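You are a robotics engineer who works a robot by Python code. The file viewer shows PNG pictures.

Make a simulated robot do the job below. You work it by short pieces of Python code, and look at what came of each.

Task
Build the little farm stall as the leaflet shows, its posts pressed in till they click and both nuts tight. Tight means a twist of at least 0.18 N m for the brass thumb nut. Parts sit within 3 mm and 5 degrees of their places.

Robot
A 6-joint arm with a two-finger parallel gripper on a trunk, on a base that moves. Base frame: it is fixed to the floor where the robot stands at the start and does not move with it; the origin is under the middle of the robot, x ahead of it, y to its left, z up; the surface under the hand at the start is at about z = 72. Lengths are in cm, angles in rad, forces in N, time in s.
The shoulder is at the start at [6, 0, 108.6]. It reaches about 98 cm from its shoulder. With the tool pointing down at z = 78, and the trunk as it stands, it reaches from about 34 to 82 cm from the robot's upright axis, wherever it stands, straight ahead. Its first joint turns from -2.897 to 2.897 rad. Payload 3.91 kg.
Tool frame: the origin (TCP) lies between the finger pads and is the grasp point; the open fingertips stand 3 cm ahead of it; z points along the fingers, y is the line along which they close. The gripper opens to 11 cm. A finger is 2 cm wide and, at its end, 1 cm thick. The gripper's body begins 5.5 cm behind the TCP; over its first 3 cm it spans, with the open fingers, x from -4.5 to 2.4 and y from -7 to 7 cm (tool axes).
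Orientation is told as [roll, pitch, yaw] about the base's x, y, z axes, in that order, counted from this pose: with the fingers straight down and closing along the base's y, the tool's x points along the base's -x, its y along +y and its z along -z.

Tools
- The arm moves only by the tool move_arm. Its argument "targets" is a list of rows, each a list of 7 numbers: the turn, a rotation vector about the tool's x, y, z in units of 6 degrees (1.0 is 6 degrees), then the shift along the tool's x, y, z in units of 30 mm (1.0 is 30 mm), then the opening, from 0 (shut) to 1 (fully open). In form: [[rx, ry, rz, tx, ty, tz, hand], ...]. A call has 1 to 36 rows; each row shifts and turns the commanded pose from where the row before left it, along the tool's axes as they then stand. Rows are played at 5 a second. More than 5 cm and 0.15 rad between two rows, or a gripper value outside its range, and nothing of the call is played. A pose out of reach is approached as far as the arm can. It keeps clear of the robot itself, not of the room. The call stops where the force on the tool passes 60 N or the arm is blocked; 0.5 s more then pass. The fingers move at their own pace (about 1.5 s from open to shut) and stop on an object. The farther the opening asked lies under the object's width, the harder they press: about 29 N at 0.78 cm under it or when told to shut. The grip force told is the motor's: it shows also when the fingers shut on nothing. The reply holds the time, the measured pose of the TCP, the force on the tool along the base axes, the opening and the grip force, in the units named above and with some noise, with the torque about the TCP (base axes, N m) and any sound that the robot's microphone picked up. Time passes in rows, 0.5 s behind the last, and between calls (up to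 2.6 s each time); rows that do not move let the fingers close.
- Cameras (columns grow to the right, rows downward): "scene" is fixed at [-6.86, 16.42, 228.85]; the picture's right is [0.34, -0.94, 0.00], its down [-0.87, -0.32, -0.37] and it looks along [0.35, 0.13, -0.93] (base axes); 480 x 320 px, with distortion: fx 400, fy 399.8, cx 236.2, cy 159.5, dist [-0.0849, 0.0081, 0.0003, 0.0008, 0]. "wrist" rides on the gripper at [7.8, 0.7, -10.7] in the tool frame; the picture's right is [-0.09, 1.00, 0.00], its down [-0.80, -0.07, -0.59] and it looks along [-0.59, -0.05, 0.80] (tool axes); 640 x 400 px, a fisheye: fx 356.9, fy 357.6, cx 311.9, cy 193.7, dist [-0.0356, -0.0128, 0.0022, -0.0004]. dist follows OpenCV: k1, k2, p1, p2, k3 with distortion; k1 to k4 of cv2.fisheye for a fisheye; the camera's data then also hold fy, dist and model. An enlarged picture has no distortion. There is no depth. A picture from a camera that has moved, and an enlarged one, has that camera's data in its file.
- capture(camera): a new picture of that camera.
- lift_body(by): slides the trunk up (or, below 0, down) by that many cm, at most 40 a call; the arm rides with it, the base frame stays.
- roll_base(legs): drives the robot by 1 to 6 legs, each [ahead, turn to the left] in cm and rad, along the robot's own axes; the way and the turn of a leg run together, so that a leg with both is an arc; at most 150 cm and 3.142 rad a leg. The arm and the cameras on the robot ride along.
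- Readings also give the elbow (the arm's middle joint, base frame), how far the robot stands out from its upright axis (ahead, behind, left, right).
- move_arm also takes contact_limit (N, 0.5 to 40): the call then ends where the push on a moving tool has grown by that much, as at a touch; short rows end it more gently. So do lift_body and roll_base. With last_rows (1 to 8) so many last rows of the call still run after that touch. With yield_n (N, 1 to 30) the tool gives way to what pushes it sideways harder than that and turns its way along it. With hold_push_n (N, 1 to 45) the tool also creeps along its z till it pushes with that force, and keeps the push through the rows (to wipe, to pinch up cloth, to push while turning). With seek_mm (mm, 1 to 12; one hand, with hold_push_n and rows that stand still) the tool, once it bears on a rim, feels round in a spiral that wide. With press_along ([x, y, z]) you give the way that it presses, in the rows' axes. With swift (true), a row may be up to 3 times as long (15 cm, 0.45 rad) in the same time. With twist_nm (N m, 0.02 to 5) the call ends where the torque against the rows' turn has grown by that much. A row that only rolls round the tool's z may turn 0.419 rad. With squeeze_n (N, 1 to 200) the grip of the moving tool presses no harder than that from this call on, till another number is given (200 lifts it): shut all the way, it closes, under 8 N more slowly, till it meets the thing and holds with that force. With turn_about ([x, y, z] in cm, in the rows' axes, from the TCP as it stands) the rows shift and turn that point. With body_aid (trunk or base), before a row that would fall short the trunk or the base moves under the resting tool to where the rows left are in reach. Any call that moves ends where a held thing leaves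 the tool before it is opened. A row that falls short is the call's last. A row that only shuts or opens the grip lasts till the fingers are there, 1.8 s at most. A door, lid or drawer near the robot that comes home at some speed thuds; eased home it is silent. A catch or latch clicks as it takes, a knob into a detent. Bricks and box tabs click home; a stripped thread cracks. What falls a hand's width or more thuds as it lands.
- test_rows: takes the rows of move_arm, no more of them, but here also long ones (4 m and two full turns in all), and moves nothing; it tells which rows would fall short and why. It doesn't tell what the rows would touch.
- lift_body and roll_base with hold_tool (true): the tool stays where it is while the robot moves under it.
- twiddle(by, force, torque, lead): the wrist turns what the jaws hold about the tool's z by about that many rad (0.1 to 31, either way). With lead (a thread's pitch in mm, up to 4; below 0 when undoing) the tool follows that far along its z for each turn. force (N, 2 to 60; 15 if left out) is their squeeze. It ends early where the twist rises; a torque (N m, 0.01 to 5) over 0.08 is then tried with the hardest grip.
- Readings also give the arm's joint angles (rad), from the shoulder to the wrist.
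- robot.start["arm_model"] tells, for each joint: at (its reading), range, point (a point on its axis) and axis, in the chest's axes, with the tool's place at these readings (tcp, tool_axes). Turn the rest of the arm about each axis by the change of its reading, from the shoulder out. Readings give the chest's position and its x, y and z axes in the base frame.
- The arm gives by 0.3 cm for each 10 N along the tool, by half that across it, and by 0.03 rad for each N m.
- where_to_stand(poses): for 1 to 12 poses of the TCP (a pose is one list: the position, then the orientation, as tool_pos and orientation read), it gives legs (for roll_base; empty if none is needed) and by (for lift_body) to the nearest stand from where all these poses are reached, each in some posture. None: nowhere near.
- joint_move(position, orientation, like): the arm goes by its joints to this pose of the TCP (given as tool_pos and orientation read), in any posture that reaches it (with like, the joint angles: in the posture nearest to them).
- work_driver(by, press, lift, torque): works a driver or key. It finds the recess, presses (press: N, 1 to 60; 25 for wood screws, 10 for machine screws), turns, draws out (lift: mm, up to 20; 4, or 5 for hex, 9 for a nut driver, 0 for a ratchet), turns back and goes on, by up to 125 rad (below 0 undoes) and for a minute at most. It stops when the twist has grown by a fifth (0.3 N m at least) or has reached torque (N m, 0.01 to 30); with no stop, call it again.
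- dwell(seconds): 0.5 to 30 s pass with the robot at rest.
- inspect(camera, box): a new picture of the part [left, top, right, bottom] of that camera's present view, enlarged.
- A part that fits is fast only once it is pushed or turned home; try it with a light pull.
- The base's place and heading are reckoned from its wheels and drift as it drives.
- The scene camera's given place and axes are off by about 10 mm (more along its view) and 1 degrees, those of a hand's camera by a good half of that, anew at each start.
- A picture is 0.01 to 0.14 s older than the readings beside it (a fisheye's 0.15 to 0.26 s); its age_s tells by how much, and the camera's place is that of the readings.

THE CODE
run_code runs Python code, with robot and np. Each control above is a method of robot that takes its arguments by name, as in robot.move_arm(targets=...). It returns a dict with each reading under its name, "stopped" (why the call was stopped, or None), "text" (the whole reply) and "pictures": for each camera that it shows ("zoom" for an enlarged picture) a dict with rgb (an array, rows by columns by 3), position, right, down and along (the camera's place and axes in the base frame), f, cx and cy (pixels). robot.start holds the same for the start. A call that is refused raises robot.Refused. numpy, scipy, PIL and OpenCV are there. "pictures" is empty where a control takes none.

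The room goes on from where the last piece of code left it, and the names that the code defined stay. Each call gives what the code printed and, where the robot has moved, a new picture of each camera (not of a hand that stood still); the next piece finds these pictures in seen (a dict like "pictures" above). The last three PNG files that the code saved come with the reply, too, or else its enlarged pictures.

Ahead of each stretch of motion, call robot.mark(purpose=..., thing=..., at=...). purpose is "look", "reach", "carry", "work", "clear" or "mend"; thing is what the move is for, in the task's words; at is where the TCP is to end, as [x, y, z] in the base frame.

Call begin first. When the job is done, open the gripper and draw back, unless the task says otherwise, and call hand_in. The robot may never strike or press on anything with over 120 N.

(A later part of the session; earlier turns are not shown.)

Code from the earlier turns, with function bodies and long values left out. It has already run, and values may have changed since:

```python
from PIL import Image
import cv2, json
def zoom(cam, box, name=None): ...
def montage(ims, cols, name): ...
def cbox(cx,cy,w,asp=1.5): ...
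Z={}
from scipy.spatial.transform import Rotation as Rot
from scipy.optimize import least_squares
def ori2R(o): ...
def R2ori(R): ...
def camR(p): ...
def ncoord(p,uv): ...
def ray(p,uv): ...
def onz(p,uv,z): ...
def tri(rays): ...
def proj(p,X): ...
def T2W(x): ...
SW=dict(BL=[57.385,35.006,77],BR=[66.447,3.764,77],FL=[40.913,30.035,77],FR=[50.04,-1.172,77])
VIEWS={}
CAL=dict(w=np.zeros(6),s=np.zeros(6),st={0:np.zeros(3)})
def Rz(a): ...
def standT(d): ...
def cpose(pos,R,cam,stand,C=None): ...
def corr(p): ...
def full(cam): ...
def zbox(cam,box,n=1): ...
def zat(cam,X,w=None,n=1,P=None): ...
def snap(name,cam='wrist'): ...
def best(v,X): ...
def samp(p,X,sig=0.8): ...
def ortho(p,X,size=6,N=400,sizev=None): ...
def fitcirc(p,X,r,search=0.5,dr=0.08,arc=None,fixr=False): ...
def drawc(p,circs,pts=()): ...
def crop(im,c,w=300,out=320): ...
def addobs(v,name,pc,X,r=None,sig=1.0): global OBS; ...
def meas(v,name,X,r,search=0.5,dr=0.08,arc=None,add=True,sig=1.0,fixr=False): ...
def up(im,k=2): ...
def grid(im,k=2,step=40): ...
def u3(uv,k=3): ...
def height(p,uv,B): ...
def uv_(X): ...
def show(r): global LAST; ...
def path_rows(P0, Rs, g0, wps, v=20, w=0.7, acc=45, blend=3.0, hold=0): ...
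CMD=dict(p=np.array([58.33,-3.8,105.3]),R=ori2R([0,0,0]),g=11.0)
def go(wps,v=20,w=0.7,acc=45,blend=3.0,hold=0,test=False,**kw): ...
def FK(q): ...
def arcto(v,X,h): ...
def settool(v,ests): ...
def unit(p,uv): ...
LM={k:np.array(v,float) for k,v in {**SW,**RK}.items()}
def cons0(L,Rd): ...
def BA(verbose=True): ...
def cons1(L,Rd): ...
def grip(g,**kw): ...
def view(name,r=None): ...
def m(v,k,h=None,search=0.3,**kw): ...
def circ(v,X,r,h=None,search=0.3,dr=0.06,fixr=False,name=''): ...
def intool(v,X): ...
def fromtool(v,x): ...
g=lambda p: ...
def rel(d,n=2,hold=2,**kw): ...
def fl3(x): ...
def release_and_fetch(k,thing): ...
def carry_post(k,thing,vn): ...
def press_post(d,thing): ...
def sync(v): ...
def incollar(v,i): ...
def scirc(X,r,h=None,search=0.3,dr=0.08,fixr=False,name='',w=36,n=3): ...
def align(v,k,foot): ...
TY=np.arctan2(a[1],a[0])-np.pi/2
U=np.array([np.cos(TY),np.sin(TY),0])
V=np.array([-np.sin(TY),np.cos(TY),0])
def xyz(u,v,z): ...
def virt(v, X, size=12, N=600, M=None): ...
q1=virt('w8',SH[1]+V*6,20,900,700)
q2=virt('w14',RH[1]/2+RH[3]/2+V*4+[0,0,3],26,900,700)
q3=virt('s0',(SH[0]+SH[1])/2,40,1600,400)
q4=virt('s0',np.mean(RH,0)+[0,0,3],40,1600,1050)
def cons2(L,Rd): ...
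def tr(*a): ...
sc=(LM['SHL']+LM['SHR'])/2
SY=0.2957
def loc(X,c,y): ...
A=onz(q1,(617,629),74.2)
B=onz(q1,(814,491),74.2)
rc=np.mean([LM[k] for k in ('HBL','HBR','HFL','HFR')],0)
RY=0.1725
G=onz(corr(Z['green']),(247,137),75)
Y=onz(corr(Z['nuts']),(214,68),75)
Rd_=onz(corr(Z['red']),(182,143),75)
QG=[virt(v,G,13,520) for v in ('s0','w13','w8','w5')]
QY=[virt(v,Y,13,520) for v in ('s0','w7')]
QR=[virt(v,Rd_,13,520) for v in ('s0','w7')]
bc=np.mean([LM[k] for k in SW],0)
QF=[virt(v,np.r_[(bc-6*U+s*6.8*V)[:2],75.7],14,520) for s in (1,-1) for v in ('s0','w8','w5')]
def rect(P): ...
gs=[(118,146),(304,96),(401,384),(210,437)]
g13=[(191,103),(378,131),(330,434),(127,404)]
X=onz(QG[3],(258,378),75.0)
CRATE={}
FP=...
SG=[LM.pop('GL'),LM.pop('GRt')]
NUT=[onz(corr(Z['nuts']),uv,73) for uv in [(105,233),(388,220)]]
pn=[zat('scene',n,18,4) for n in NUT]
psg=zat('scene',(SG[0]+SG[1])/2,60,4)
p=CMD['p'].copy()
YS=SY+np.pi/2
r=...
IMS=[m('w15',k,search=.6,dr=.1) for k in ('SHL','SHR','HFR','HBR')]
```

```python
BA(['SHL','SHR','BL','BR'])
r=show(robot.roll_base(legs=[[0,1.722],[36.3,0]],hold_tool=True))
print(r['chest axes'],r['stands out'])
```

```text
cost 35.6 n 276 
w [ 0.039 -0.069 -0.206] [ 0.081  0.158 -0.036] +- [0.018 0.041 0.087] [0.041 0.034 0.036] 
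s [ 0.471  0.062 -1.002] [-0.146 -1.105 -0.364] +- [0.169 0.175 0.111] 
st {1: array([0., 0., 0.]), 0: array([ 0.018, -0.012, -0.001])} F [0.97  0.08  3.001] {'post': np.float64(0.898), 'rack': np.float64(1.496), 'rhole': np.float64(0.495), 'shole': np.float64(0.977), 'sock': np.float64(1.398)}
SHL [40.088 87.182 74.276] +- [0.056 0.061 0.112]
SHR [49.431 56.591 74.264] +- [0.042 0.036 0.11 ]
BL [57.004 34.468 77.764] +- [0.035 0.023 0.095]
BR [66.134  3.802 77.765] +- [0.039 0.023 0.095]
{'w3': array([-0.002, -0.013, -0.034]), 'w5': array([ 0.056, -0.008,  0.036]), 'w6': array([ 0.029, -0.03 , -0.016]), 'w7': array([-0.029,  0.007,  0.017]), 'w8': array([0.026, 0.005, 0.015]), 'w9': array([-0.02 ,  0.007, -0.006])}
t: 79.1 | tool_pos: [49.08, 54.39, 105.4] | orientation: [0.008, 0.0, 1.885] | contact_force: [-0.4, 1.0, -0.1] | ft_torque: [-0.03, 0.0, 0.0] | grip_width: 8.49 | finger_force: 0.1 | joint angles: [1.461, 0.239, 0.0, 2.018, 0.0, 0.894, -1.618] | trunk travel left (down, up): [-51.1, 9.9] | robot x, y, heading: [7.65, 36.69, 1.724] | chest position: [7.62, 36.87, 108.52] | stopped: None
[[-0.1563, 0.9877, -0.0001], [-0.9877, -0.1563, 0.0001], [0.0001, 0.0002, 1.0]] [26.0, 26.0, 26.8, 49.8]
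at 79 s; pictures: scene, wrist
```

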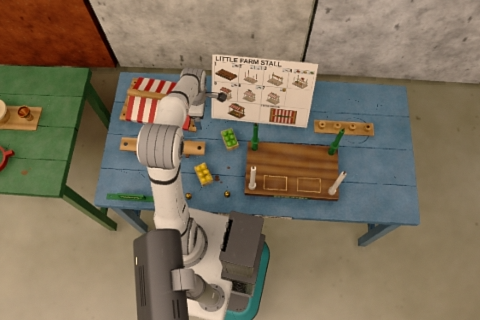

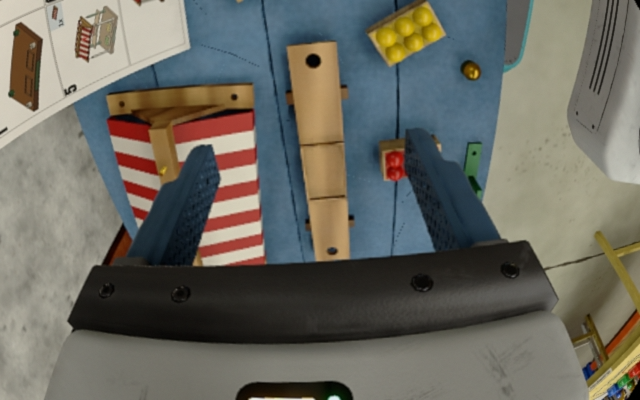

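```python
STAND=2;CAL['st'][2]=np.array([0.3,-0.9,-0.015])
CHEST=np.array(r['chest position']);CHEST[2]=108.57;HEAD=np.arctan2(r['chest axes'][0][1],r['chest axes'][0][0])
view('w16')
IMS=[m('w16',k,search=1.2,dr=.1) for k in ('SHL','SHR','HFR','HBR')]
montage(IMS,4,'a.png')
BA(['SHL','SHR','BL','BR'])
def toW(p,R,stand=None):
    A,t=standT(CAL['st'][STAND if stand is None else stand]);return A@np.array(p,float)+t,A@R
def toB(p):
    A,t=standT(CAL['st'][STAND]);return fl3(A.T@(np.array(p,float)-t))
def toolW(v): return toW(*VIEWS[v]['tool'],VIEWS[v]['P']['stand'])
def intool(v,X): t,R=toolW(v);return (X-t)@R
def fromtool(v,x): t,R=toolW(v);return t+R@np.array(x,float)
def sync(v): CMD['p'],CMD['R']=toolW(v)
def readW(r): return toW(r['tool_pos'],ori2R(r['orientation']))
def go(wps,v=20,w=0.7,acc=45,blend=3.0,hold=0,test=False,**kw):
    rows,p,R,g=path_rows(CMD['p'],CMD['R'],CMD['g'],wps,v,w,acc,blend,hold)
    if test: print(len(rows),'rows',robot.test_rows(targets=rows)['text']);return rows
    r=show(robot.move_arm(targets=rows,**kw))
    CMD.update(p=p,R=R,g=g);pm,Rm=readW(r)
    print(len(rows),'rows; world',pm,'off aim',pm-p,Rot.from_matrix(Rm@R.T).as_rotvec())
    if r['stopped']: CMD.update(p=pm)
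    return r
def rel(d,n=2,hold=2,**kw):
    d=np.array(d,float);g=CMD['g']/11
    rows=[[0,0,0]+[float(x) for x in CMD['R'].T@d/3/n]+[g]]*n+[[0,0,0,0,0,0,g]]*hold
    r=show(robot.move_arm(targets=rows,**kw));CMD['p']=readW(r)[0] if r['stopped'] else CMD['p']+d;return r
def testposes(L):
    p,R=CMD['p'],CMD['R'];rows=[]
    for X,y in L:
        Rn=ori2R([0,0,y]);rows.append([float(x) for x in np.r_[Rot.from_matrix(R.T@Rn).as_rotvec()/np.radians(6),R.T@(np.array(X)-p)/3,0.5]]);p,R=np.array(X,float),Rn
    print(robot.test_rows(targets=rows)['text'])
sync('w16');print(CMD['p'],R2ori(CMD['R']))
bc=np.mean([LM[k] for k in SW],0);sc=(LM['SHL']+LM['SHR'])/2;rc=np.mean([LM[k] for k in ('HBL','HBR','HFL','HFR')],0)
def at(X,z): return np.r_[np.array(X,float)[:2],z]
Y9=TY+np.pi/2
testposes([(at(sc,75.9),Y9),(at(bc+8.5*U,104),Y9),(at(bc+8.5*U,85),Y9),(at(G,76),.72),(at(bc-6.55*U+6.8*V,90),Y9),(at(bc-6.55*U+6.8*V,79.5),Y9),(at(Y,76),.8),(at(Y,88),.8),(at(bc-6.55*U-6.8*V,79.5),Y9-np.pi),(at(Rd_,76),.35),(at(bc+8.5*U,88),Y9),(at(rc,81.4),1.74),(at(rc,86),1.74),(at(bc,112),Y9),(at((SG[0]+SG[1])/2,76),Y9),(at(NUT[0],75.3),1.0),(at(NUT[0],79),1.0),(at(NUT[1],75.3),1.0)])
```

```text
w16 tool [ 49.094  54.347 105.483] [ 0.007 -0.003  1.886] dev [[0.01, -0.08, 0.04], [-0.01, 0.04, -0.08], [-0.0, 0.03, 0.05]]
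w16 SHL [38.721 86.979 74.276] r 0.977 err 0.006 ok 1.00 margin 145
w16 SHR [48.642 56.659 74.264] r 0.976 err 0.004 ok 1.00 margin 190
w16 HFR [57.648 63.586 73.203] r 0.496 err 0.004 ok 1.00 margin 126
w16 HBR [74.241 66.816 73.209] r 0.495 err 0.005 ok 1.00 margin 177
cost 38.0 n 292 
w [ 0.043 -0.069 -0.204] [ 0.082  0.147 -0.046] +- [0.018 0.041 0.087] [0.038 0.034 0.035] 
s [ 0.46   0.024 -0.998] [-0.161 -1.1   -0.368] +- [0.165 0.166 0.111] 
st {1: array([0., 0., 0.]), 0: array([ 0.018, -0.011, -0.001]), 2: array([ 0.359, -1.109, -0.035])} F [0.97  0.079 3.001] {'post': np.float64(0.898), 'rack': np.float64(1.496), 'rhole': np.float64(0.496), 'shole': np.float64(0.978), 'sock': np.float64(1.398)}
SHL [40.091 87.187 74.241] +- [0.056 0.06  0.109]
SHR [49.438 56.596 74.229] +- [0.042 0.036 0.107]
BL [57.003 34.463 77.76 ] +- [0.035 0.023 0.094]
BR [66.135  3.799 77.761] +- [0.039 0.023 0.094]
{'w3': array([-0.002, -0.014, -0.033]), 'w5': array([ 0.056, -0.009,  0.04 ]), 'w6': array([ 0.027, -0.03 , -0.018]), 'w7': array([-0.028,  0.006,  0.008]), 'w8': array([0.027, 0.003, 0.006]), 'w9': array([-0.021,  0.008, -0.006])}
[ 50.641  53.421 105.483] [ 0.007 -0.003  1.851]
Traceback (most recent call last):
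  File "code38", line 38, in <module>
    testposes([(at(sc,75.9),Y9),(at(bc+8.5*U,104),Y9),(at(bc+8.5*U,85),Y9),(at(G,76),.72),(at(bc-6.55*U+6.8*V,90),Y9),(at(bc-6.55*U+6.8*V,79.5),Y9),(at(Y,76),.8),(at(Y,88),.8),(at(bc-6.55*U-6.8*V,79.5),Y9-np.pi),(at(Rd_,76),.35),(at(bc+8.5*U,88),Y9),(at(rc,81.4),1.74),(at(rc,86),1.74),(at(bc,112),Y9),(at((SG[0]+SG[1])/2,76),Y9),(at(NUT[0],75.3),1.0),(at(NUT[0],79),1.0),(at(NUT[1],75.3),1.0)])
    ~~~~~~~~~^^^^^^^^^^^^^^^^^^^^^^^^^^^^^^^^^^^^^^^^^^^^^^^^^^^^^^^^^^^^^^^^^^^^^^^^^^^^^^^^^^^^^^^^^^^^^^^^^^^^^^^^^^^^^^^^^^^^^^^^^^^^^^^^^^^^^^^^^^^^^^^^^^^^^^^^^^^^^^^^^^^^^^^^^^^^^^^^^^^^^^^^^^^^^^^^^^^^^^^^^^^^^^^^^^^^^^^^^^^^^^^^^^^^^^^^^^^^^^^^^^^^^^^^^^^^^^^^^^^^^^^^^^^^^^^^^^^^^^^^^^^^^^^^^^^^^^^^^^^^^^^^^^^^^^^^^^^^^^^^^^^^^^^^^^^^^^^^^^^^^^^^^^^^^^^^^^^^^^^^^^^^^^^^^^^^^^^^^^^^^^
  File "code38", line 33, in testposes
    print(robot.test_rows(targets=rows)['text'])
          ~~~~~~~~~~~~~~~^^^^^^^^^^^^^^
Refused: row 12 goes too far
at 79 s; pictures: scene, wrist, a.png
```

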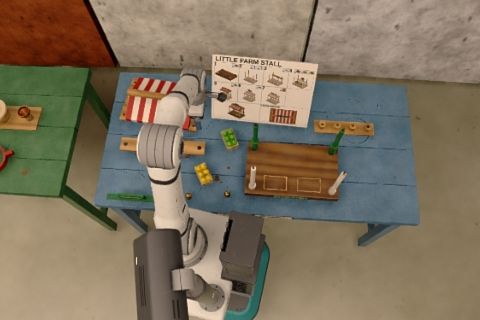

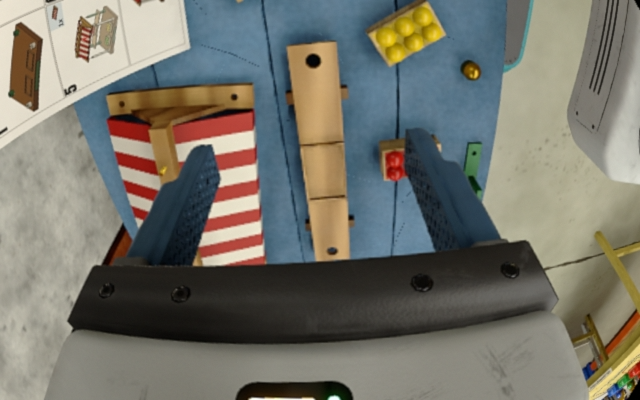

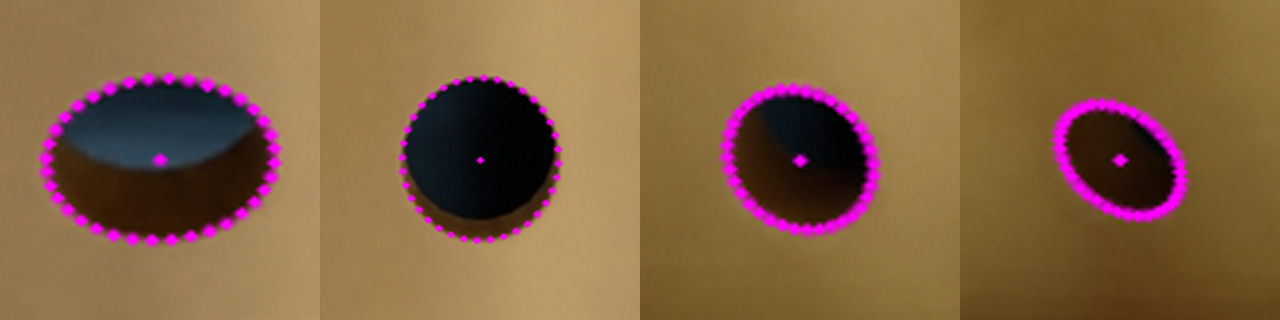

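```python
testposes([(at(sc,75.9),Y9),(at(bc+8.5*U,104),Y9),(at(bc+8.5*U,85),Y9),(at(G,76),.72),(at(bc-6.55*U+6.8*V,90),Y9),(at(bc-6.55*U+6.8*V,79.5),Y9),(at(Y,76),.8),(at(Y,88),.8),(at(bc-6.55*U-6.8*V,79.5),Y9-np.pi),(at(Rd_,76),.35)])
testposes([(at(rc,81.4),1.74),(at(rc,86),1.74),(at(bc,112),Y9),(at(bc,100),Y9),(at(Y,100),Y9),(at((SG[0]+SG[1])/2,76),Y9),(at(NUT[0],75.3),1.0),(at(NUT[0],79),1.0),(at(NUT[1],75.3),1.0),(at(NUT[1],90),1.0)])
print(uv_(toW(CHEST+6*np.array(r['chest axes'][0]),np.eye(3))[0]))
zbox('scene',[150,55,260,128])['rgb'].shape
```

```text
every row is in reach
would fall short: row 6, 7, 8, 9, 10 (row 6: joint 3 at its end (1 is at the shoulder); short by 26.7 cm and 0.0 rad; the last pose is in reach with the trunk moved by -10.0 cm; with body_aid the robot looks for a place from which the rows are in reach)
[ 19.895  39.298 108.569]
at 79 s; pictures: scene, wrist, 646_zoom.png
```

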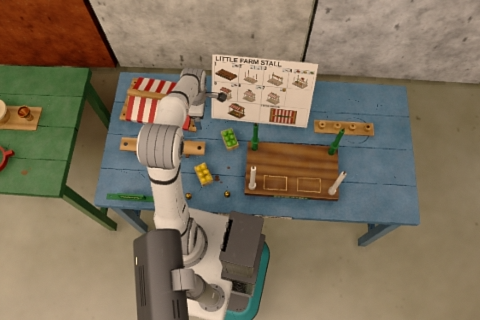

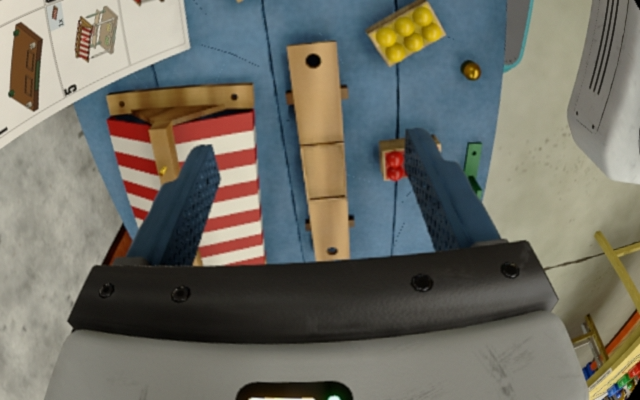

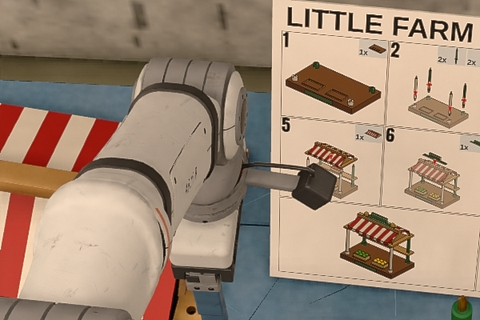

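```python
for n in NUT: print(robot.where_to_stand(poses=[toB(at(n,75.3))+[0,0,1.0],toB(at(n,78))+[0,0,1.0]])['text'])
d=LM['SHL']-LM['SHR'];YS=np.arctan2(d[1],d[0]);print(YS)
robot.mark(purpose='reach',thing='shelf',at=toB(at(sc,75.8)))
r=go([(at(sc,84),YS,8.5),(at(sc,75.8),YS,7.6,10)],blend=3.5,hold=1)
assert not r['stopped'] and np.linalg.norm(readW(r)[0]-CMD['p'])<0.45
r=grip(0)
view('w17');print(toolW('w17')[0],R2ori(toolW('w17')[1]))
IMS=[];HL,_=scirc(LM['SHL'],.978,name='L',search=.6);HR,_=scirc(LM['SHR'],.978,name='R',search=.6);montage(IMS,2,'a.png')
print(intool('w17',HL),intool('w17',HR))
```

```text
legs: [[0.0, -1.571], [-7.5, 0.0], [0.0, 1.571]]
by: 0.0
legs: []
by: 0.0
1.867339400159707
t: 82.5 | tool_pos: [42.55, 72.51, 75.59] | orientation: [0.001, 0.002, 1.901] | contact_force: [-0.2, 0.8, -0.8] | ft_torque: [0.01, -0.01, -0.02] | grip_width: 7.64 | finger_force: 0.0 | joint angles: [1.026, 0.888, 0.0, 1.991, -0.01, 0.264, -1.196] | joints allow a turn about the tool's z of: [4.189, -1.745] | trunk travel left (down, up): [-51.1, 9.9] | robot x, y, heading: [7.7, 36.69, 1.717] | chest position: [7.66, 36.88, 108.52] | stopped: None
15 rows; world [44.728 71.799 75.59 ] off aim [-0.036 -0.092 -0.21 ] [-0.002  0.    -0.001]
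t: 83.8 | tool_pos: [42.54, 72.53, 75.61] | orientation: [0.001, 0.002, 1.901] | contact_force: [-0.7, -0.4, 1.1] | mean force: [-0.02, 0.0, 0.18] | ft_torque: [0.21, 0.0, 0.07] | grip_width: 5.83 | finger_force: 28.5 | joint angles: [1.026, 0.887, 0.0, 1.991, -0.01, 0.264, -1.196] | joints allow a turn about the tool's z of: [4.189, -1.745] | trunk travel left (down, up): [-51.1, 9.9] | robot x, y, heading: [7.7, 36.69, 1.717] | chest position: [7.66, 36.87, 108.52] | stopped: None
w17 tool [42.575 72.5   75.659] [0.    0.    1.903] dev [[0.04, -0.03, 0.05], [-0.04, 0.03, -0.05]]
[44.753 71.788 75.659] [0.    0.    1.868]
tmp L [39.88  87.116 74.241] r 0.979 err 0.005 ok 1.00
tmp R [49.271 56.557 74.229] r 0.977 err 0.004 ok 1.00
[-16.084   0.17    1.412] [15.886  0.141  1.435]
at 84 s; pictures: scene, wrist, a.png
```

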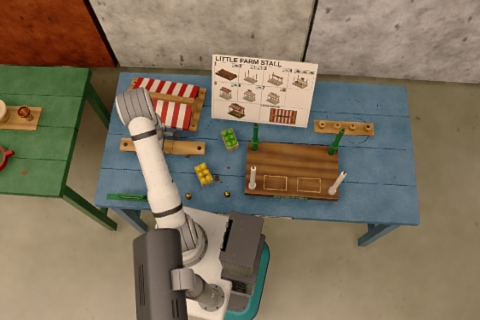

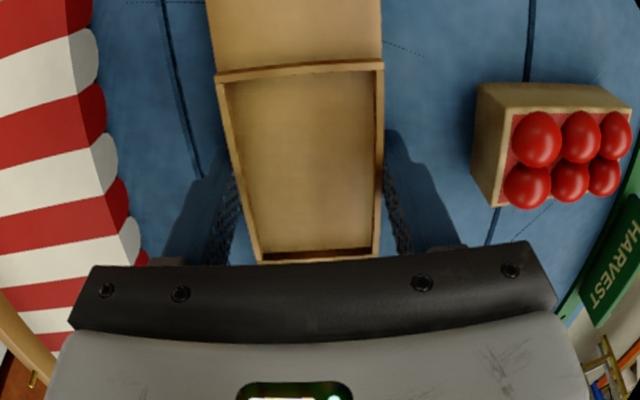

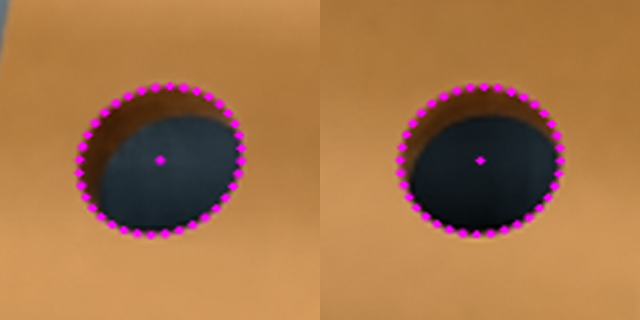

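```python
def plane(v,O,ax,ay,sx,sy,res=0.02):
    # picture of a plane (origin O; ax to the right, ay downward), stitched from the view's tiles
    N=int(sx/res);M=int(sy/res);out=np.zeros((M,N,3),np.uint8);bf=np.zeros((M,N))
    O0=np.array(O,float)-ax*res*(N-1)/2-ay*res*(M-1)/2
    for t in VIEWS[v]['tiles'] if isinstance(v,str) else v:
        c=corr(t);Kt=np.array([[t['f'],0,t['cx']],[0,t['f'],t['cy']],[0,0,1]]);H=Kt@camR(c).T@np.stack([ax*res,ay*res,O0-c['position']],1)
        mk=cv2.warpPerspective(np.ones(t['rgb'].shape[:2],np.float32),H,(N,M),flags=cv2.WARP_INVERSE_MAP|cv2.INTER_LINEAR)>0.999;mk&=t['f']>bf
        if mk.any(): out[mk]=cv2.warpPerspective(t['rgb'],H,(N,M),flags=cv2.WARP_INVERSE_MAP|cv2.INTER_CUBIC,borderMode=cv2.BORDER_REPLICATE)[mk];bf[mk]=t['f']
    return out
def boxon(im,hx,hy,res=0.02,c=(0,0),col=(0,255,255)):
    M,N=im.shape[:2];im=im.copy()
    for sx in (-1,1):
        for sy in (-1,1):
            x=(N-1)/2+(c[0]+sx*hx)/res;y=(M-1)/2+(c[1]+sy*hy)/res
            cv2.line(im,(round(x),round(y)),(round(x-sx*20),round(y)),col,1);cv2.line(im,(round(x),round(y)),(round(x),round(y-sy*20)),col,1)
    return im
def toolplane(v,z,sx=9,sy=12):
    t,R=toolW(v);return plane(v,t+R[:,2]*z,R[:,1],-R[:,0],sx,sy)
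i1=boxon(boxon(toolplane('w17',0.92),2.95,4.65),2.65,4.35)
sync('w17');p=CMD['p'].copy();SC=bc+8.5*U
robot.mark(purpose='carry',thing='shelf',at=toB(at(SC,85.5)))
r=go([(at(p,82),YS,0,10),(xyz(64,40,103.3),Y9,0),(at(SC,103.3),Y9,0),(at(SC,101.9),Y9,0,6)],blend=[3,3,1],hold=2)
view('w18');print(toolW('w18')[0],R2ori(toolW('w18')[1]))
i2=boxon(boxon(toolplane('w18',0.92),2.95,4.65),2.65,4.35);montage([i1,i2],2,'a.png')
pl=zat('scene',at(LM['BL'],99.5),24,3);pr=zat('scene',at(LM['BR'],99.5),24,3);montage([pl['rgb'],pr['rgb']],2,'b.png')
```

```text
t: 89.3 | tool_pos: [61.19, 20.7, 102.2] | orientation: [-0.002, 0.0, 1.895] | contact_force: [0.3, 0.9, -0.4] | mean force: [0.33, 0.07, -1.37] | ft_torque: [-0.01, -0.02, 0.02] | grip_width: 5.83 | finger_force: 29.0 | joint angles: [2.108, 0.597, 0.0, 1.546, 0.0, 0.998, -2.281] | joints allow a turn about the tool's z of: [5.236, -0.698] | trunk travel left (down, up): [-51.1, 9.9] | robot x, y, heading: [7.69, 36.69, 1.719] | chest position: [7.66, 36.84, 108.52] | stopped: None
27 rows; world [ 61.57   19.377 102.2  ] off aim [0.004 0.245 0.3  ] [ 0.001 -0.002  0.   ]
w18 tool [ 61.195  20.788 102.18 ] [-0.003 -0.003  1.896] dev [[-0.06, -0.1, -0.01], [-0.01, -0.09, 0.02], [0.06, 0.19, -0.01]]
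[ 61.578  19.465 102.18 ] [-0.003 -0.003  1.861]
at 89 s; pictures: scene, wrist, a.png, b.png
```

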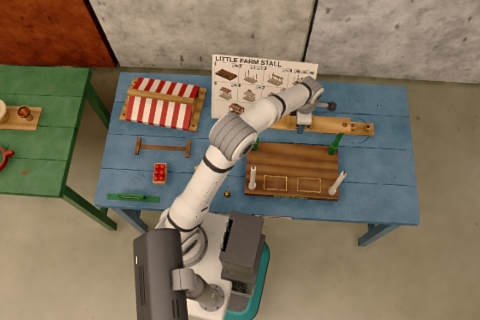

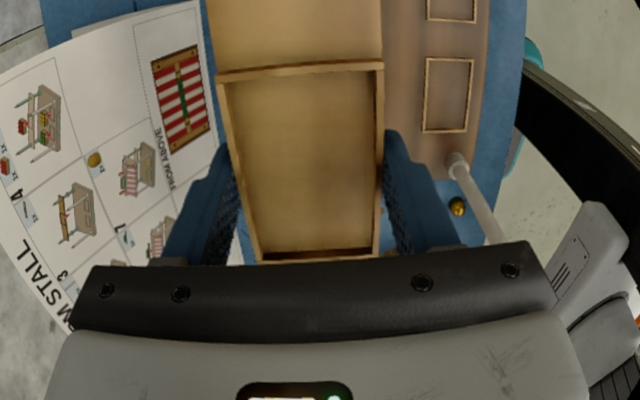

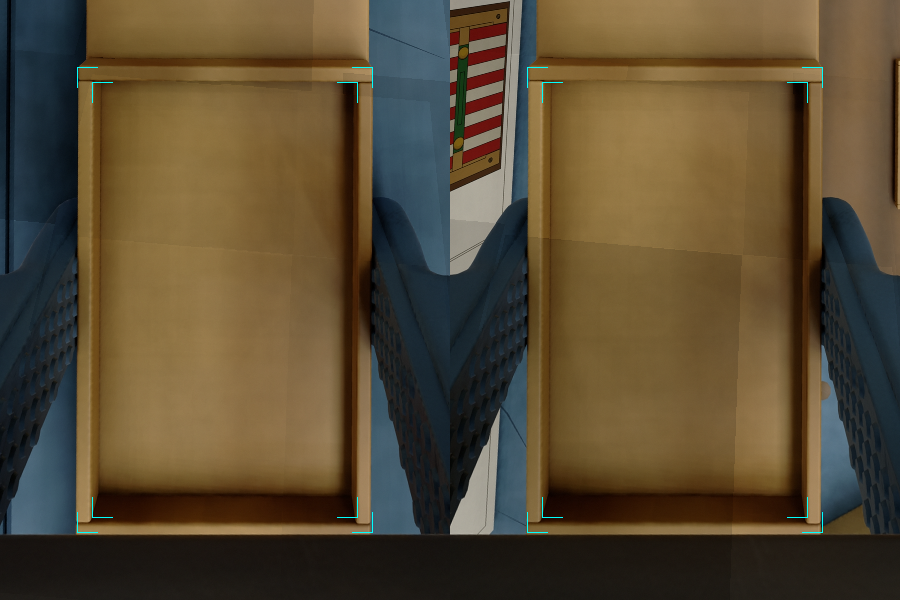

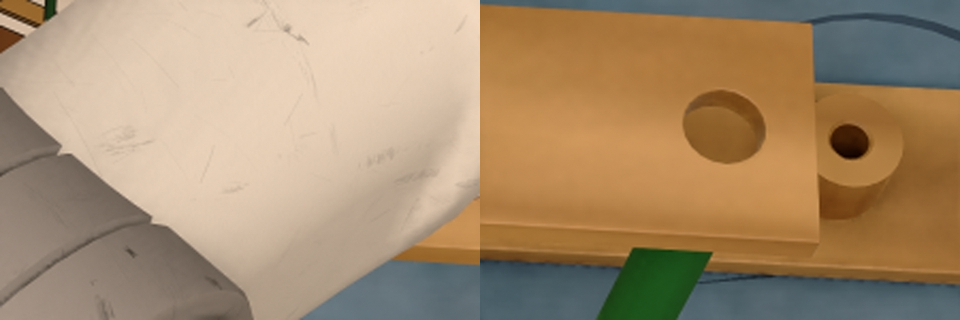

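```python
IMS=[m('w18','FL',1.9,search=.6)]
FLm,_=circ('w18',LM['FL'],1.4,1.9,search=.6);print('socket seen minus known',FLm-LM['FL'],uv_(FLm-LM['FL']))
HRs,_=scirc(fromtool('w18',[15.97,0,1.42]),.978,name='R',search=.6);print('hole by scene - post',uv_(HRs-LM['BR']),' by tool - post',uv_(fromtool('w18',[15.97,0,1.42])-LM['BR']),uv_(fromtool('w18',[-16.03,0,1.42])-LM['BL']))
montage(IMS,3,'a.png')
def frames(v):
    im=plane(v,at(bc-6.55*U,76.15),-V,-U,27,8)
    for s in (-1,1): im=boxon(im,4.65,2.95,c=(s*6.8,0))
    return im
montage([frames('w18'),frames('s0'),frames('w8')],1,'b.png')
```

```text
w18 FL [40.554 29.85  77.762] r 1.398 err 0.004 ok 1.00 margin 165
w18  [40.554 29.85  77.762] r 1.398 err 0.003 ok 1.00
socket seen minus known [-0.151  0.237  0.   ] [-0.077  0.27   0.   ]
tmp R [ 66.372   4.065 100.709] r 0.983 err 0.005 ok 1.00
hole by scene - post [ 0.303  0.187 22.947]  by tool - post [ 0.122  0.349 22.947] [ 0.093  0.354 23.052]
at 89 s; pictures: a.png, b.png
```

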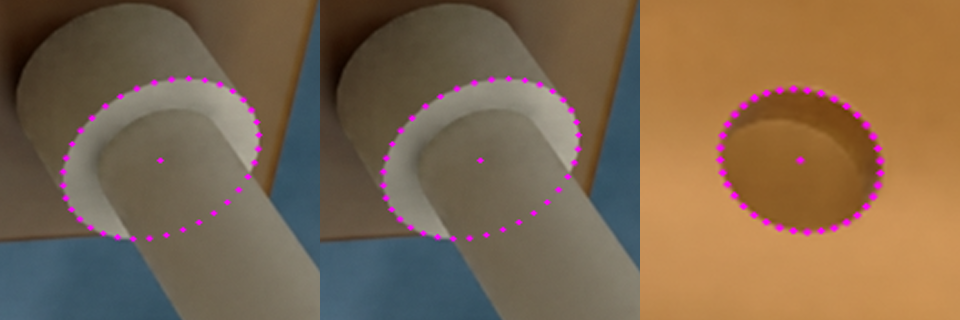

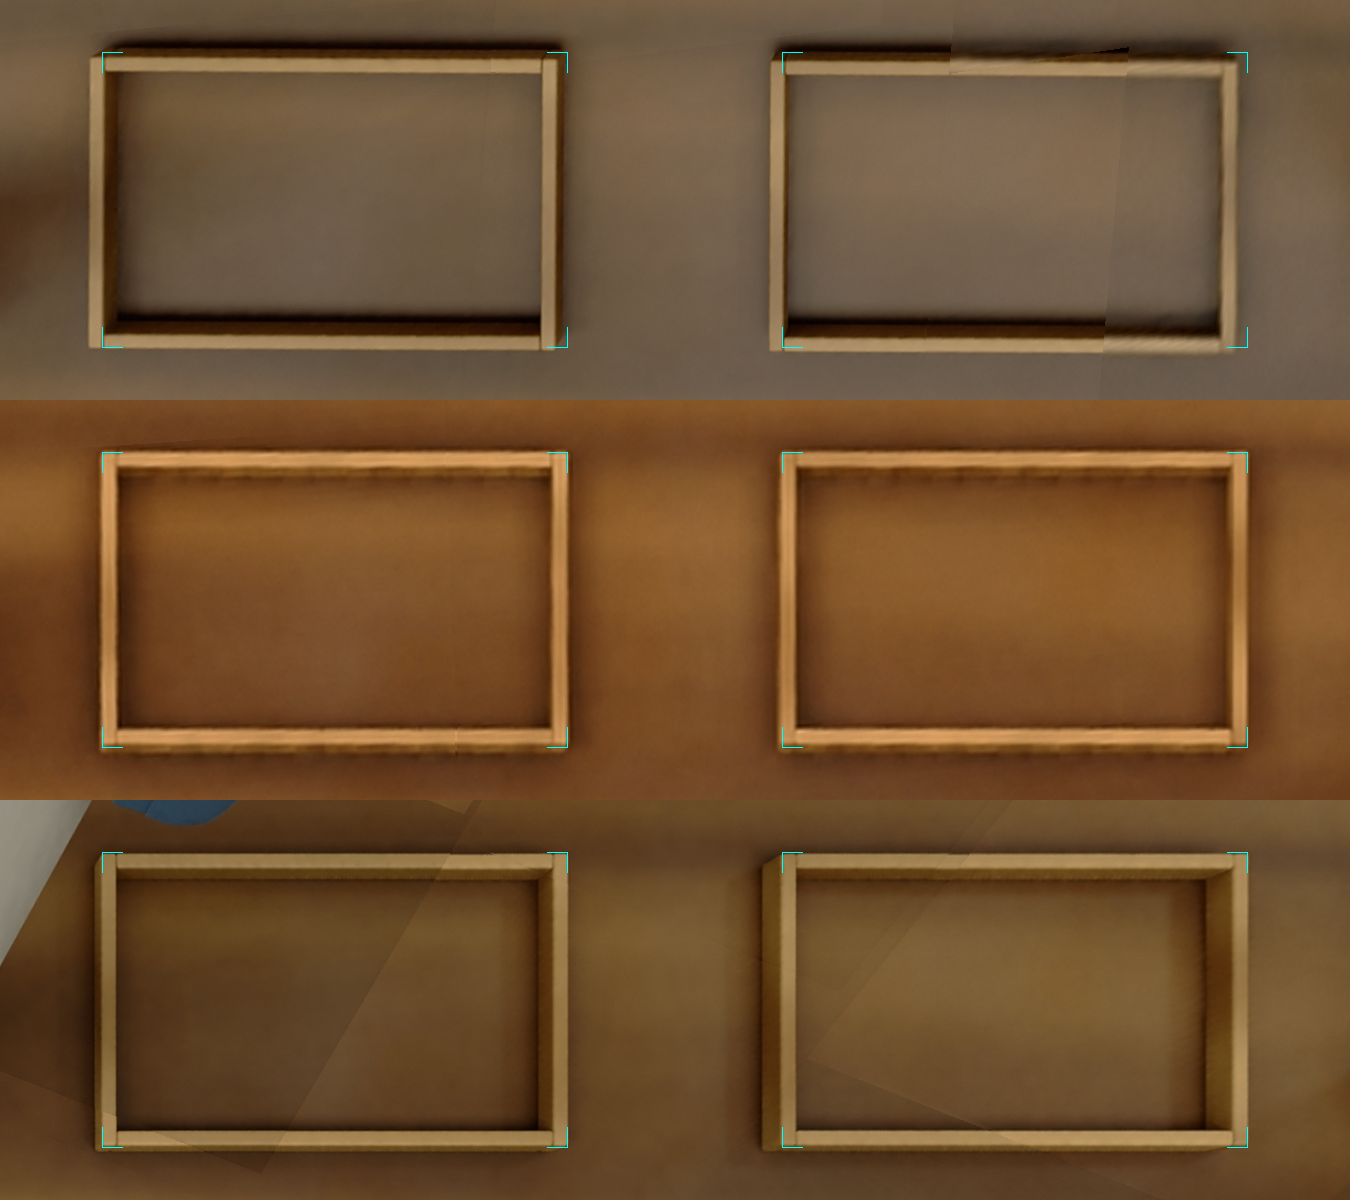

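```python
def adjust(P,duv,dyaw):
    # things known at P were seen shifted by duv and turned by dyaw: take that out of the stand's transform
    A,t=standT(CAL['st'][STAND]);B=Rz(-dyaw);P=at(P,0);Ps=P+duv[0]*U+duv[1]*V
    A2=B@A;t2=B@(t-Ps)+P;c=np.array([55,20,0.]);d=t2-(c-A2@c);CAL['st'][STAND]=np.array([d[0],d[1],CAL['st'][STAND][2]-dyaw]);print(CAL['st'][STAND])
ST_LEFT=CAL['st'][2].copy()
adjust(bc-6.55*U,(-0.11,0.24),-0.003);ST_STALL=CAL['st'][2].copy()
print(toolW('w17')[0],toolW('w18')[0],uv_(toolW('w18')[0]-SC))
sync('w18');tg=SC-0.03*V
r=go([(at(tg,101.2),Y9,0),(at(tg,97.4),Y9,0)],v=2.5,blend=0.3,contact_limit=5)
pr=zat('scene',at(LM['BR'],97),24,3);Image.fromarray(pr['rgb']).save('a.png')
```

```text
[ 0.521 -1.283 -0.032]
[44.757 71.583 75.659] [ 61.738  19.31  102.18 ] [ 0.217  0.122 24.419]
t: 91.7 | tool_pos: [61.02, 20.34, 97.11] | orientation: [0.0, 0.0, 1.893] | contact_force: [0.1, 0.1, -0.6] | ft_torque: [0.02, 0.04, -0.02] | grip_width: 5.83 | finger_force: 29.0 | joint angles: [2.115, 0.656, 0.0, 1.587, -0.002, 0.897, -2.285] | joints allow a turn about the tool's z of: [5.236, -0.698] | trunk travel left (down, up): [-51.1, 9.9] | robot x, y, heading: [7.69, 36.69, 1.719] | chest position: [7.67, 36.84, 108.52] | stopped: None
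10 rows; world [61.549 18.867 97.11 ] off aim [-0.025 -0.235 -0.29 ] [0.    0.    0.001]
at 92 s; pictures: scene, wrist, a.png
```

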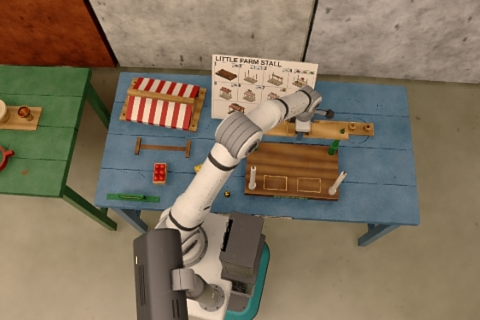

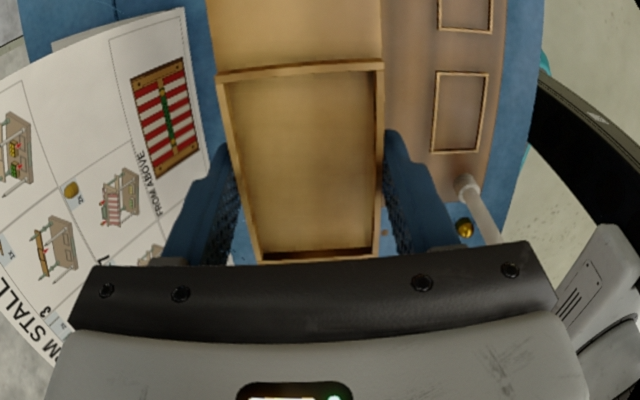

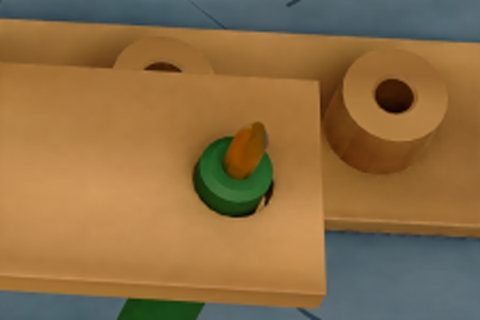

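```python
CMD['p'],CMD['R']=readW(r);p=CMD['p']+0.09*V
r=go([(at(p,95.5),Y9,0),(at(p,86.2),Y9,0)],v=7,blend=0.5,yield_n=3)
r=go([(at(CMD['p'],85.1),Y9,0)],v=1.2,contact_limit=3)
view('w19');print(toolW('w19')[0],R2ori(toolW('w19')[1]))
Image.fromarray(frames('w19')).save('b.png')
Image.fromarray(boxon(boxon(toolplane('w19',0.92),2.95,4.65),2.65,4.35)).save('c.png')
pl=zat('scene',at(LM['BL'],84),24,3);pr=zat('scene',at(LM['BR'],84),24,3);montage([pl['rgb'],pr['rgb']],2,'a.png')
```

```text
t: 94.0 | tool_pos: [60.99, 20.18, 86.56] | orientation: [0.0, 0.001, 1.893] | contact_force: [-0.6, 1.0, 0.2] | ft_torque: [-0.01, -0.03, -0.02] | grip_width: 5.83 | finger_force: 28.5 | joint angles: [2.115, 0.827, 0.0, 1.614, -0.002, 0.698, -2.285] | joints allow a turn about the tool's z of: [5.236, -0.698] | trunk travel left (down, up): [-51.1, 9.9] | robot x, y, heading: [7.69, 36.69, 1.719] | chest position: [7.65, 36.85, 108.52] | stopped: None
9 rows; world [61.514 18.708 86.56 ] off aim [-0.009 -0.245  0.36 ] [-0.001 -0.     0.001]
t: 95.7 | tool_pos: [61.05, 20.26, 85.57] | orientation: [0.0, 0.001, 1.893] | contact_force: [0.8, 1.5, 0.8] | ft_torque: [0.02, 0.0, -0.02] | grip_width: 5.83 | finger_force: 28.7 | joint angles: [2.115, 0.845, 0.0, 1.613, -0.002, 0.682, -2.283] | joints allow a turn about the tool's z of: [5.236, -0.698] | trunk travel left (down, up): [-51.1, 9.9] | robot x, y, heading: [7.69, 36.69, 1.719] | chest position: [7.65, 36.85, 108.51] | stopped in row 5: the force on the tool changed by as much as was asked; the commanded pose now lies on the row's line, as far along as the tool got | stopped: stopped in row 5: the force on the tool changed by as much as was asked; the commanded pose now lies on the row's line, as far along as the tool got
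5 rows; world [61.577 18.786 85.57 ] off aim [ 0.053 -0.167  0.47 ] [-0.001 -0.     0.001]
w19 tool [60.955 20.261 85.591] [0.    0.001 1.893] dev [[-0.09, 0.0, 0.02], [0.09, -0.0, -0.02]]
[61.482 18.79  85.591] [0.    0.001 1.861]
at 96 s; pictures: scene, wrist, b.png, c.png, a.png
```

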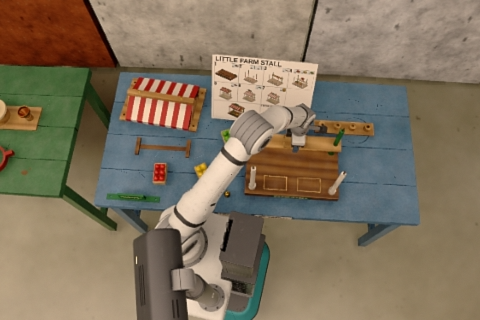

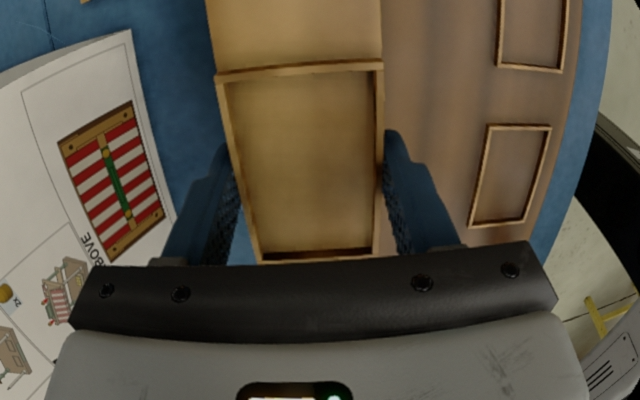

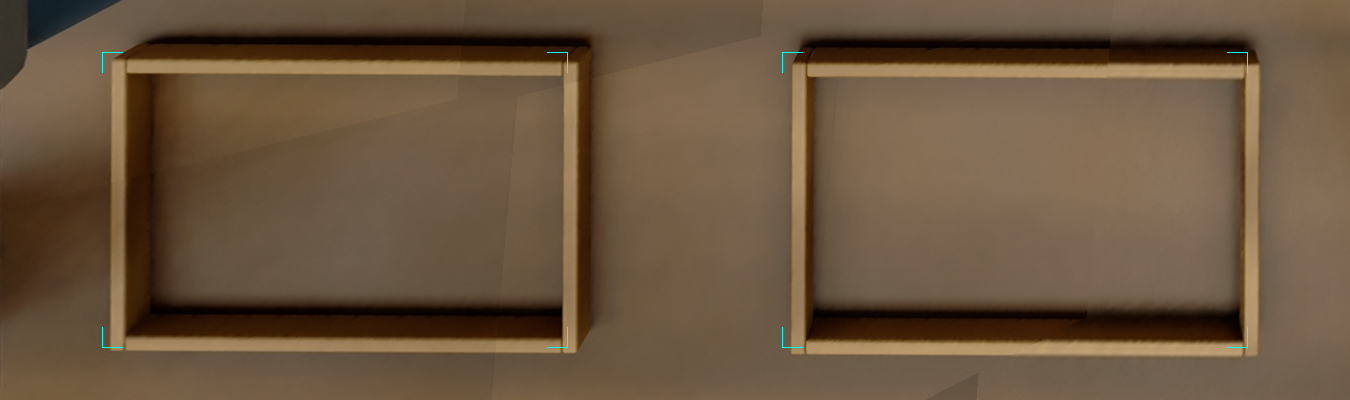

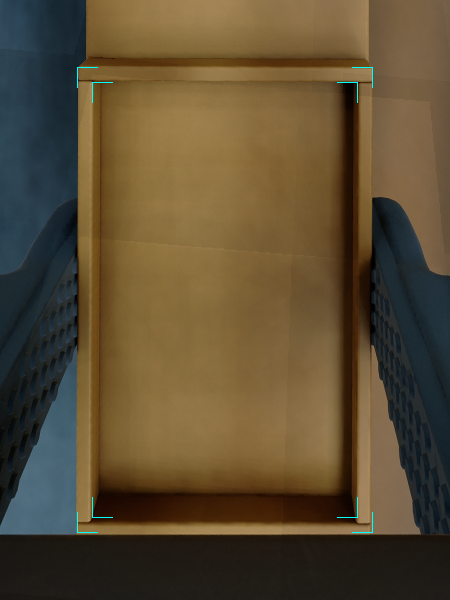

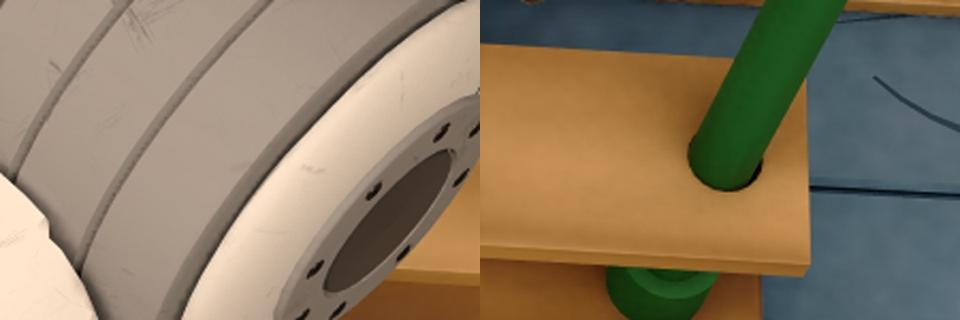

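```python
sync('w19');sg=(SG[0]+SG[1])/2
for tgt,y in ((at(NUT[0],75.3),1.0),(at(NUT[0],77.5),1.0),(at(NUT[1],75.3),1.0),(at(sg,76),Y9)):
    testposes([(at(SC,104),Y9),(xyz(56,45,104),y),(xyz(56,45,76),y),(tgt,y)])
def IK(X,yaw,dz=0,q0=None,chest=None,head=None):
    chest=CHEST if chest is None else chest;head=HEAD if head is None else head
    A,t=standT(CAL['st'][STAND]);pb=Rz(-head)@(A.T@(np.array(X)-t)-chest-[0,0,dz]);Rb=Rz(-head)@A.T@ori2R([0,0,yaw])
    az=np.arctan2(pb[1],pb[0]-6);q0=[-az,0.6,1.8,0,0.6,az-(yaw-CAL['st'][STAND][2]-head)]
    f=lambda q:np.r_[FK(np.insert(q,2,0))[0]-pb,20*Rot.from_matrix(FK(np.insert(q,2,0))[1]@Rb.T).as_rotvec()]
    return least_squares(f,q0).x
for dz in (0,9.5):
    for X in (at(NUT[0],75.3),at(NUT[0],78),at(NUT[1],75.3),at(NUT[1],80),at(sg,76),at(sg,90),at(Y,76),at(Y,88),at(Y,98),at(Rd_,90)): print(dz,uv_(X),IK(X,1.0,dz))
```

```text
would fall short: row 4 (row 4: joint 3 at its end (1 is at the shoulder); short by 3.4 cm and 0.0 rad; the last pose is in reach with the trunk moved by -40.0 cm; with body_aid the robot looks for a place from which the rows are in reach)
would fall short: row 4 (row 4: joint 3 at its end (1 is at the shoulder); short by 4.2 cm and 0.0 rad; the last pose is in reach with the trunk moved by -35.0 cm; with body_aid the robot looks for a place from which the rows are in reach)
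every row is in reach
every row is in reach
0 [42.388 42.49  75.3  ] [ 1.251  0.868  2.653  0.001 -0.379 -0.556]
0 [42.388 42.49  78.   ] [ 1.251  0.762  2.686  0.001 -0.307 -0.556]
0 [44.231 26.639 75.3  ] [ 1.876  0.834  2.541  0.001 -0.233 -1.18 ]
0 [44.231 26.639 80.   ] [ 1.876  0.666  2.588  0.002 -0.113 -1.181]
0 [40.233 65.427 76.   ] [ 0.491  0.803  2.387  0.003 -0.049  0.202]
0 [40.233 65.427 90.   ] [ 0.491  0.374  2.447 -0.     0.32   0.205]
0 [51.92  37.113 76.   ] [ 1.465  0.802  2.422  0.002 -0.083 -0.771]
0 [51.92  37.113 88.   ] [ 1.465  0.419  2.486 -0.001  0.237 -0.768]
0 [51.92  37.113 98.   ] [ 1.465  0.134  2.443 -0.     0.565 -0.768]
0 [51.101 55.306 90.   ] [ 0.924  0.399  2.393 -0.     0.349 -0.228]
9.5 [42.388 42.49  75.3  ] [ 1.251  1.189  2.492  0.    -0.539 -0.556]
9.5 [42.388 42.49  78.   ] [ 1.251  1.105  2.544  0.    -0.507 -0.556]
9.5 [44.231 26.639 75.3  ] [ 1.876  1.138  2.395  0.001 -0.391 -1.18 ]
9.5 [44.231 26.639 80.   ] [ 1.876  0.993  2.475  0.001 -0.327 -1.18 ]
9.5 [40.233 65.427 76.   ] [ 0.491  1.083  2.261  0.001 -0.202  0.204]
9.5 [40.233 65.427 90.   ] [ 0.491  0.664  2.424 -0.002  0.053  0.207]
9.5 [51.92  37.113 76.   ] [ 1.465  1.087  2.293  0.001 -0.239 -0.769]
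9.5 [51.92  37.113 88.   ] [ 1.465  0.723  2.445  0.007 -0.027 -0.775]
9.5 [51.92  37.113 98.   ] [ 1.465  0.404  2.486 -0.001  0.252 -0.768]
9.5 [51.101 55.306 90.   ] [ 0.924  0.674  2.371 -0.002  0.096 -0.227]
at 96 s; pictures: scene, wrist
```

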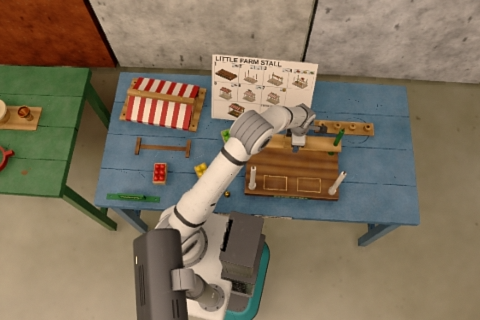

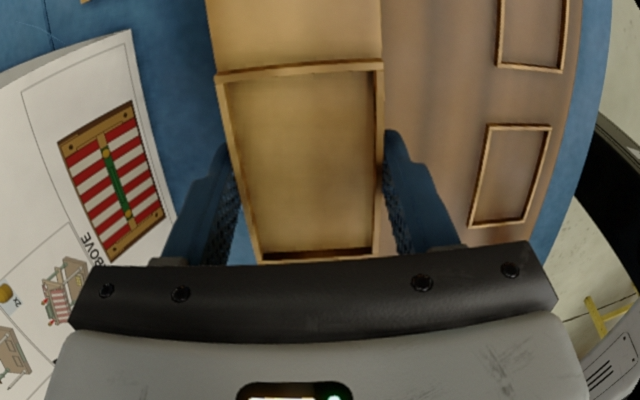

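```python
CAL['st'][2]=(ST_LEFT+ST_STALL)/2;adjust(bc,(-0.15,0),-0.002);sync('w19');print(uv_(CMD['p']-SC))
def recam(q,v):
    # same virtual picture, with the camera's place as now calibrated (scene only changes slightly)
    return q
CR2={}
for n,q,P in (('green',QG[1],g13),('yellow',QY[0],[(137,121),(330,91),(386,399),(189,429)]),('red',QR[0],[(264,86),(431,178),(253,441),(86,345)])):
    c,y,a,b=rect([onz(q,p,74.8) for p in P]);CR2[n]=(c+[-0.04,0.01,0.05],y);print(n,CR2[n],a,b)
def crate_fetch(n,via):
    c,y=CR2[n]
    robot.mark(purpose='reach',thing=n+' crate',at=toB(at(c,76.1)))
    wp=via+[(at(c,83),y,7.5),(at(c,76.1),y,7.2,10)]
    go(wp,blend=3.5,hold=1,test=True)
    r=go(wp,blend=3.5,hold=1)
    assert not r['stopped'] and np.linalg.norm(readW(r)[0]-CMD['p'])<0.6
    return grip(0)
p=CMD['p'].copy()
robot.mark(purpose='clear',thing='shelf',at=toB(at(p,104)))
r=grip(7.6)
r=crate_fetch('red',[(at(p,105),Y9,7.6),(xyz(59,27,104),1.25,7.5)])
view('w20');print(toolW('w20')[0],R2ori(toolW('w20')[1]))
zc=toolW('w20')[0][2]-74.85
Image.fromarray(boxon(toolplane('w20',zc),2.5,4.2)).save('a.png')
IMS=[]
for k in ('FL','FR'):
    a,_=scirc(LM[k],1.4,2.0,name=k);b,_=circ('s0',LM[k],1.4,2.0);IMS.pop();print(uv_(a-b))
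Image.fromarray(up(zat('scene',at(bc,84),120,2)['rgb'],2)).save('b.png')
```

```text
[ 0.58  -1.149 -0.031]
[-0.083 -0.189  7.83 ]
green (array([57.868, 46.063, 74.85 ]), np.float64(0.7252)) 8.32 4.96
yellow (array([39.226, 50.434, 74.85 ]), np.float64(0.8031)) 8.34 4.95
red (array([33.171, 67.633, 74.85 ]), np.float64(0.3507)) 8.38 4.9
t: 96.5 | tool_pos: [61.06, 20.23, 85.54] | orientation: [0.0, 0.001, 1.893] | contact_force: [-0.3, -0.9, -0.3] | mean force: [-0.07, 0.0, 0.23] | ft_torque: [-0.02, 0.01, -0.01] | grip_width: 7.61 | finger_force: 0.0 | joint angles: [2.115, 0.845, 0.0, 1.613, -0.002, 0.682, -2.283] | joints allow a turn about the tool's z of: [5.236, -0.698] | trunk travel left (down, up): [-51.1, 9.9] | robot x, y, heading: [7.69, 36.69, 1.719] | chest position: [7.66, 36.84, 108.52] | stopped: None
29 rows every row is in reach
t: 102.5 | tool_pos: [31.42, 68.06, 75.77] | orientation: [-0.004, 0.005, 0.374] | contact_force: [0.3, -0.7, 0.0] | ft_torque: [0.02, 0.0, 0.0] | grip_width: 7.32 | finger_force: 0.2 | joint angles: [0.922, 0.815, 0.0, 2.327, 0.026, 0.009, 0.401] | joints allow a turn about the tool's z of: [5.411, -6.283] | trunk travel left (down, up): [-51.1, 9.9] | robot x, y, heading: [7.69, 36.69, 1.719] | chest position: [7.65, 36.88, 108.52] | stopped: None
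29 rows; world [33.501 67.619 75.77 ] off aim [ 0.33  -0.014 -0.33 ] [-0.005  0.003 -0.008]
t: 104.0 | tool_pos: [31.41, 68.08, 75.77] | orientation: [-0.004, 0.005, 0.374] | contact_force: [0.1, 0.8, 0.0] | mean force: [-0.09, 0.05, 0.04] | ft_torque: [0.0, -0.03, -0.03] | grip_width: 4.91 | finger_force: 28.6 | joint angles: [0.922, 0.815, 0.0, 2.327, 0.028, 0.009, 0.4] | joints allow a turn about the tool's z of: [5.411, -6.283] | trunk travel left (down, up): [-51.1, 9.9] | robot x, y, heading: [7.69, 36.69, 1.719] | chest position: [7.65, 36.87, 108.52] | stopped: None
w20 tool [31.372 68.089 75.81 ] [-0.005  0.004  0.374] dev [[-0.04, 0.01, 0.04], [0.04, -0.01, -0.04]]
[33.454 67.649 75.81 ] [-0.005  0.004  0.343]
tmp FL [40.702 29.616 77.762] r 1.401 err 0.006 ok 1.00
s0  [40.708 29.614 77.762] r 1.405 err 0.006 ok 1.00
[-0.005  0.003  0.   ]
tmp FR [49.82  -1.052 77.761] r 1.400 err 0.004 ok 1.00
s0  [49.84  -1.053 77.761] r 1.405 err 0.006 ok 1.00
[-0.019  0.007  0.   ]
at 104 s; pictures: scene, wrist, a.png, b.png
```

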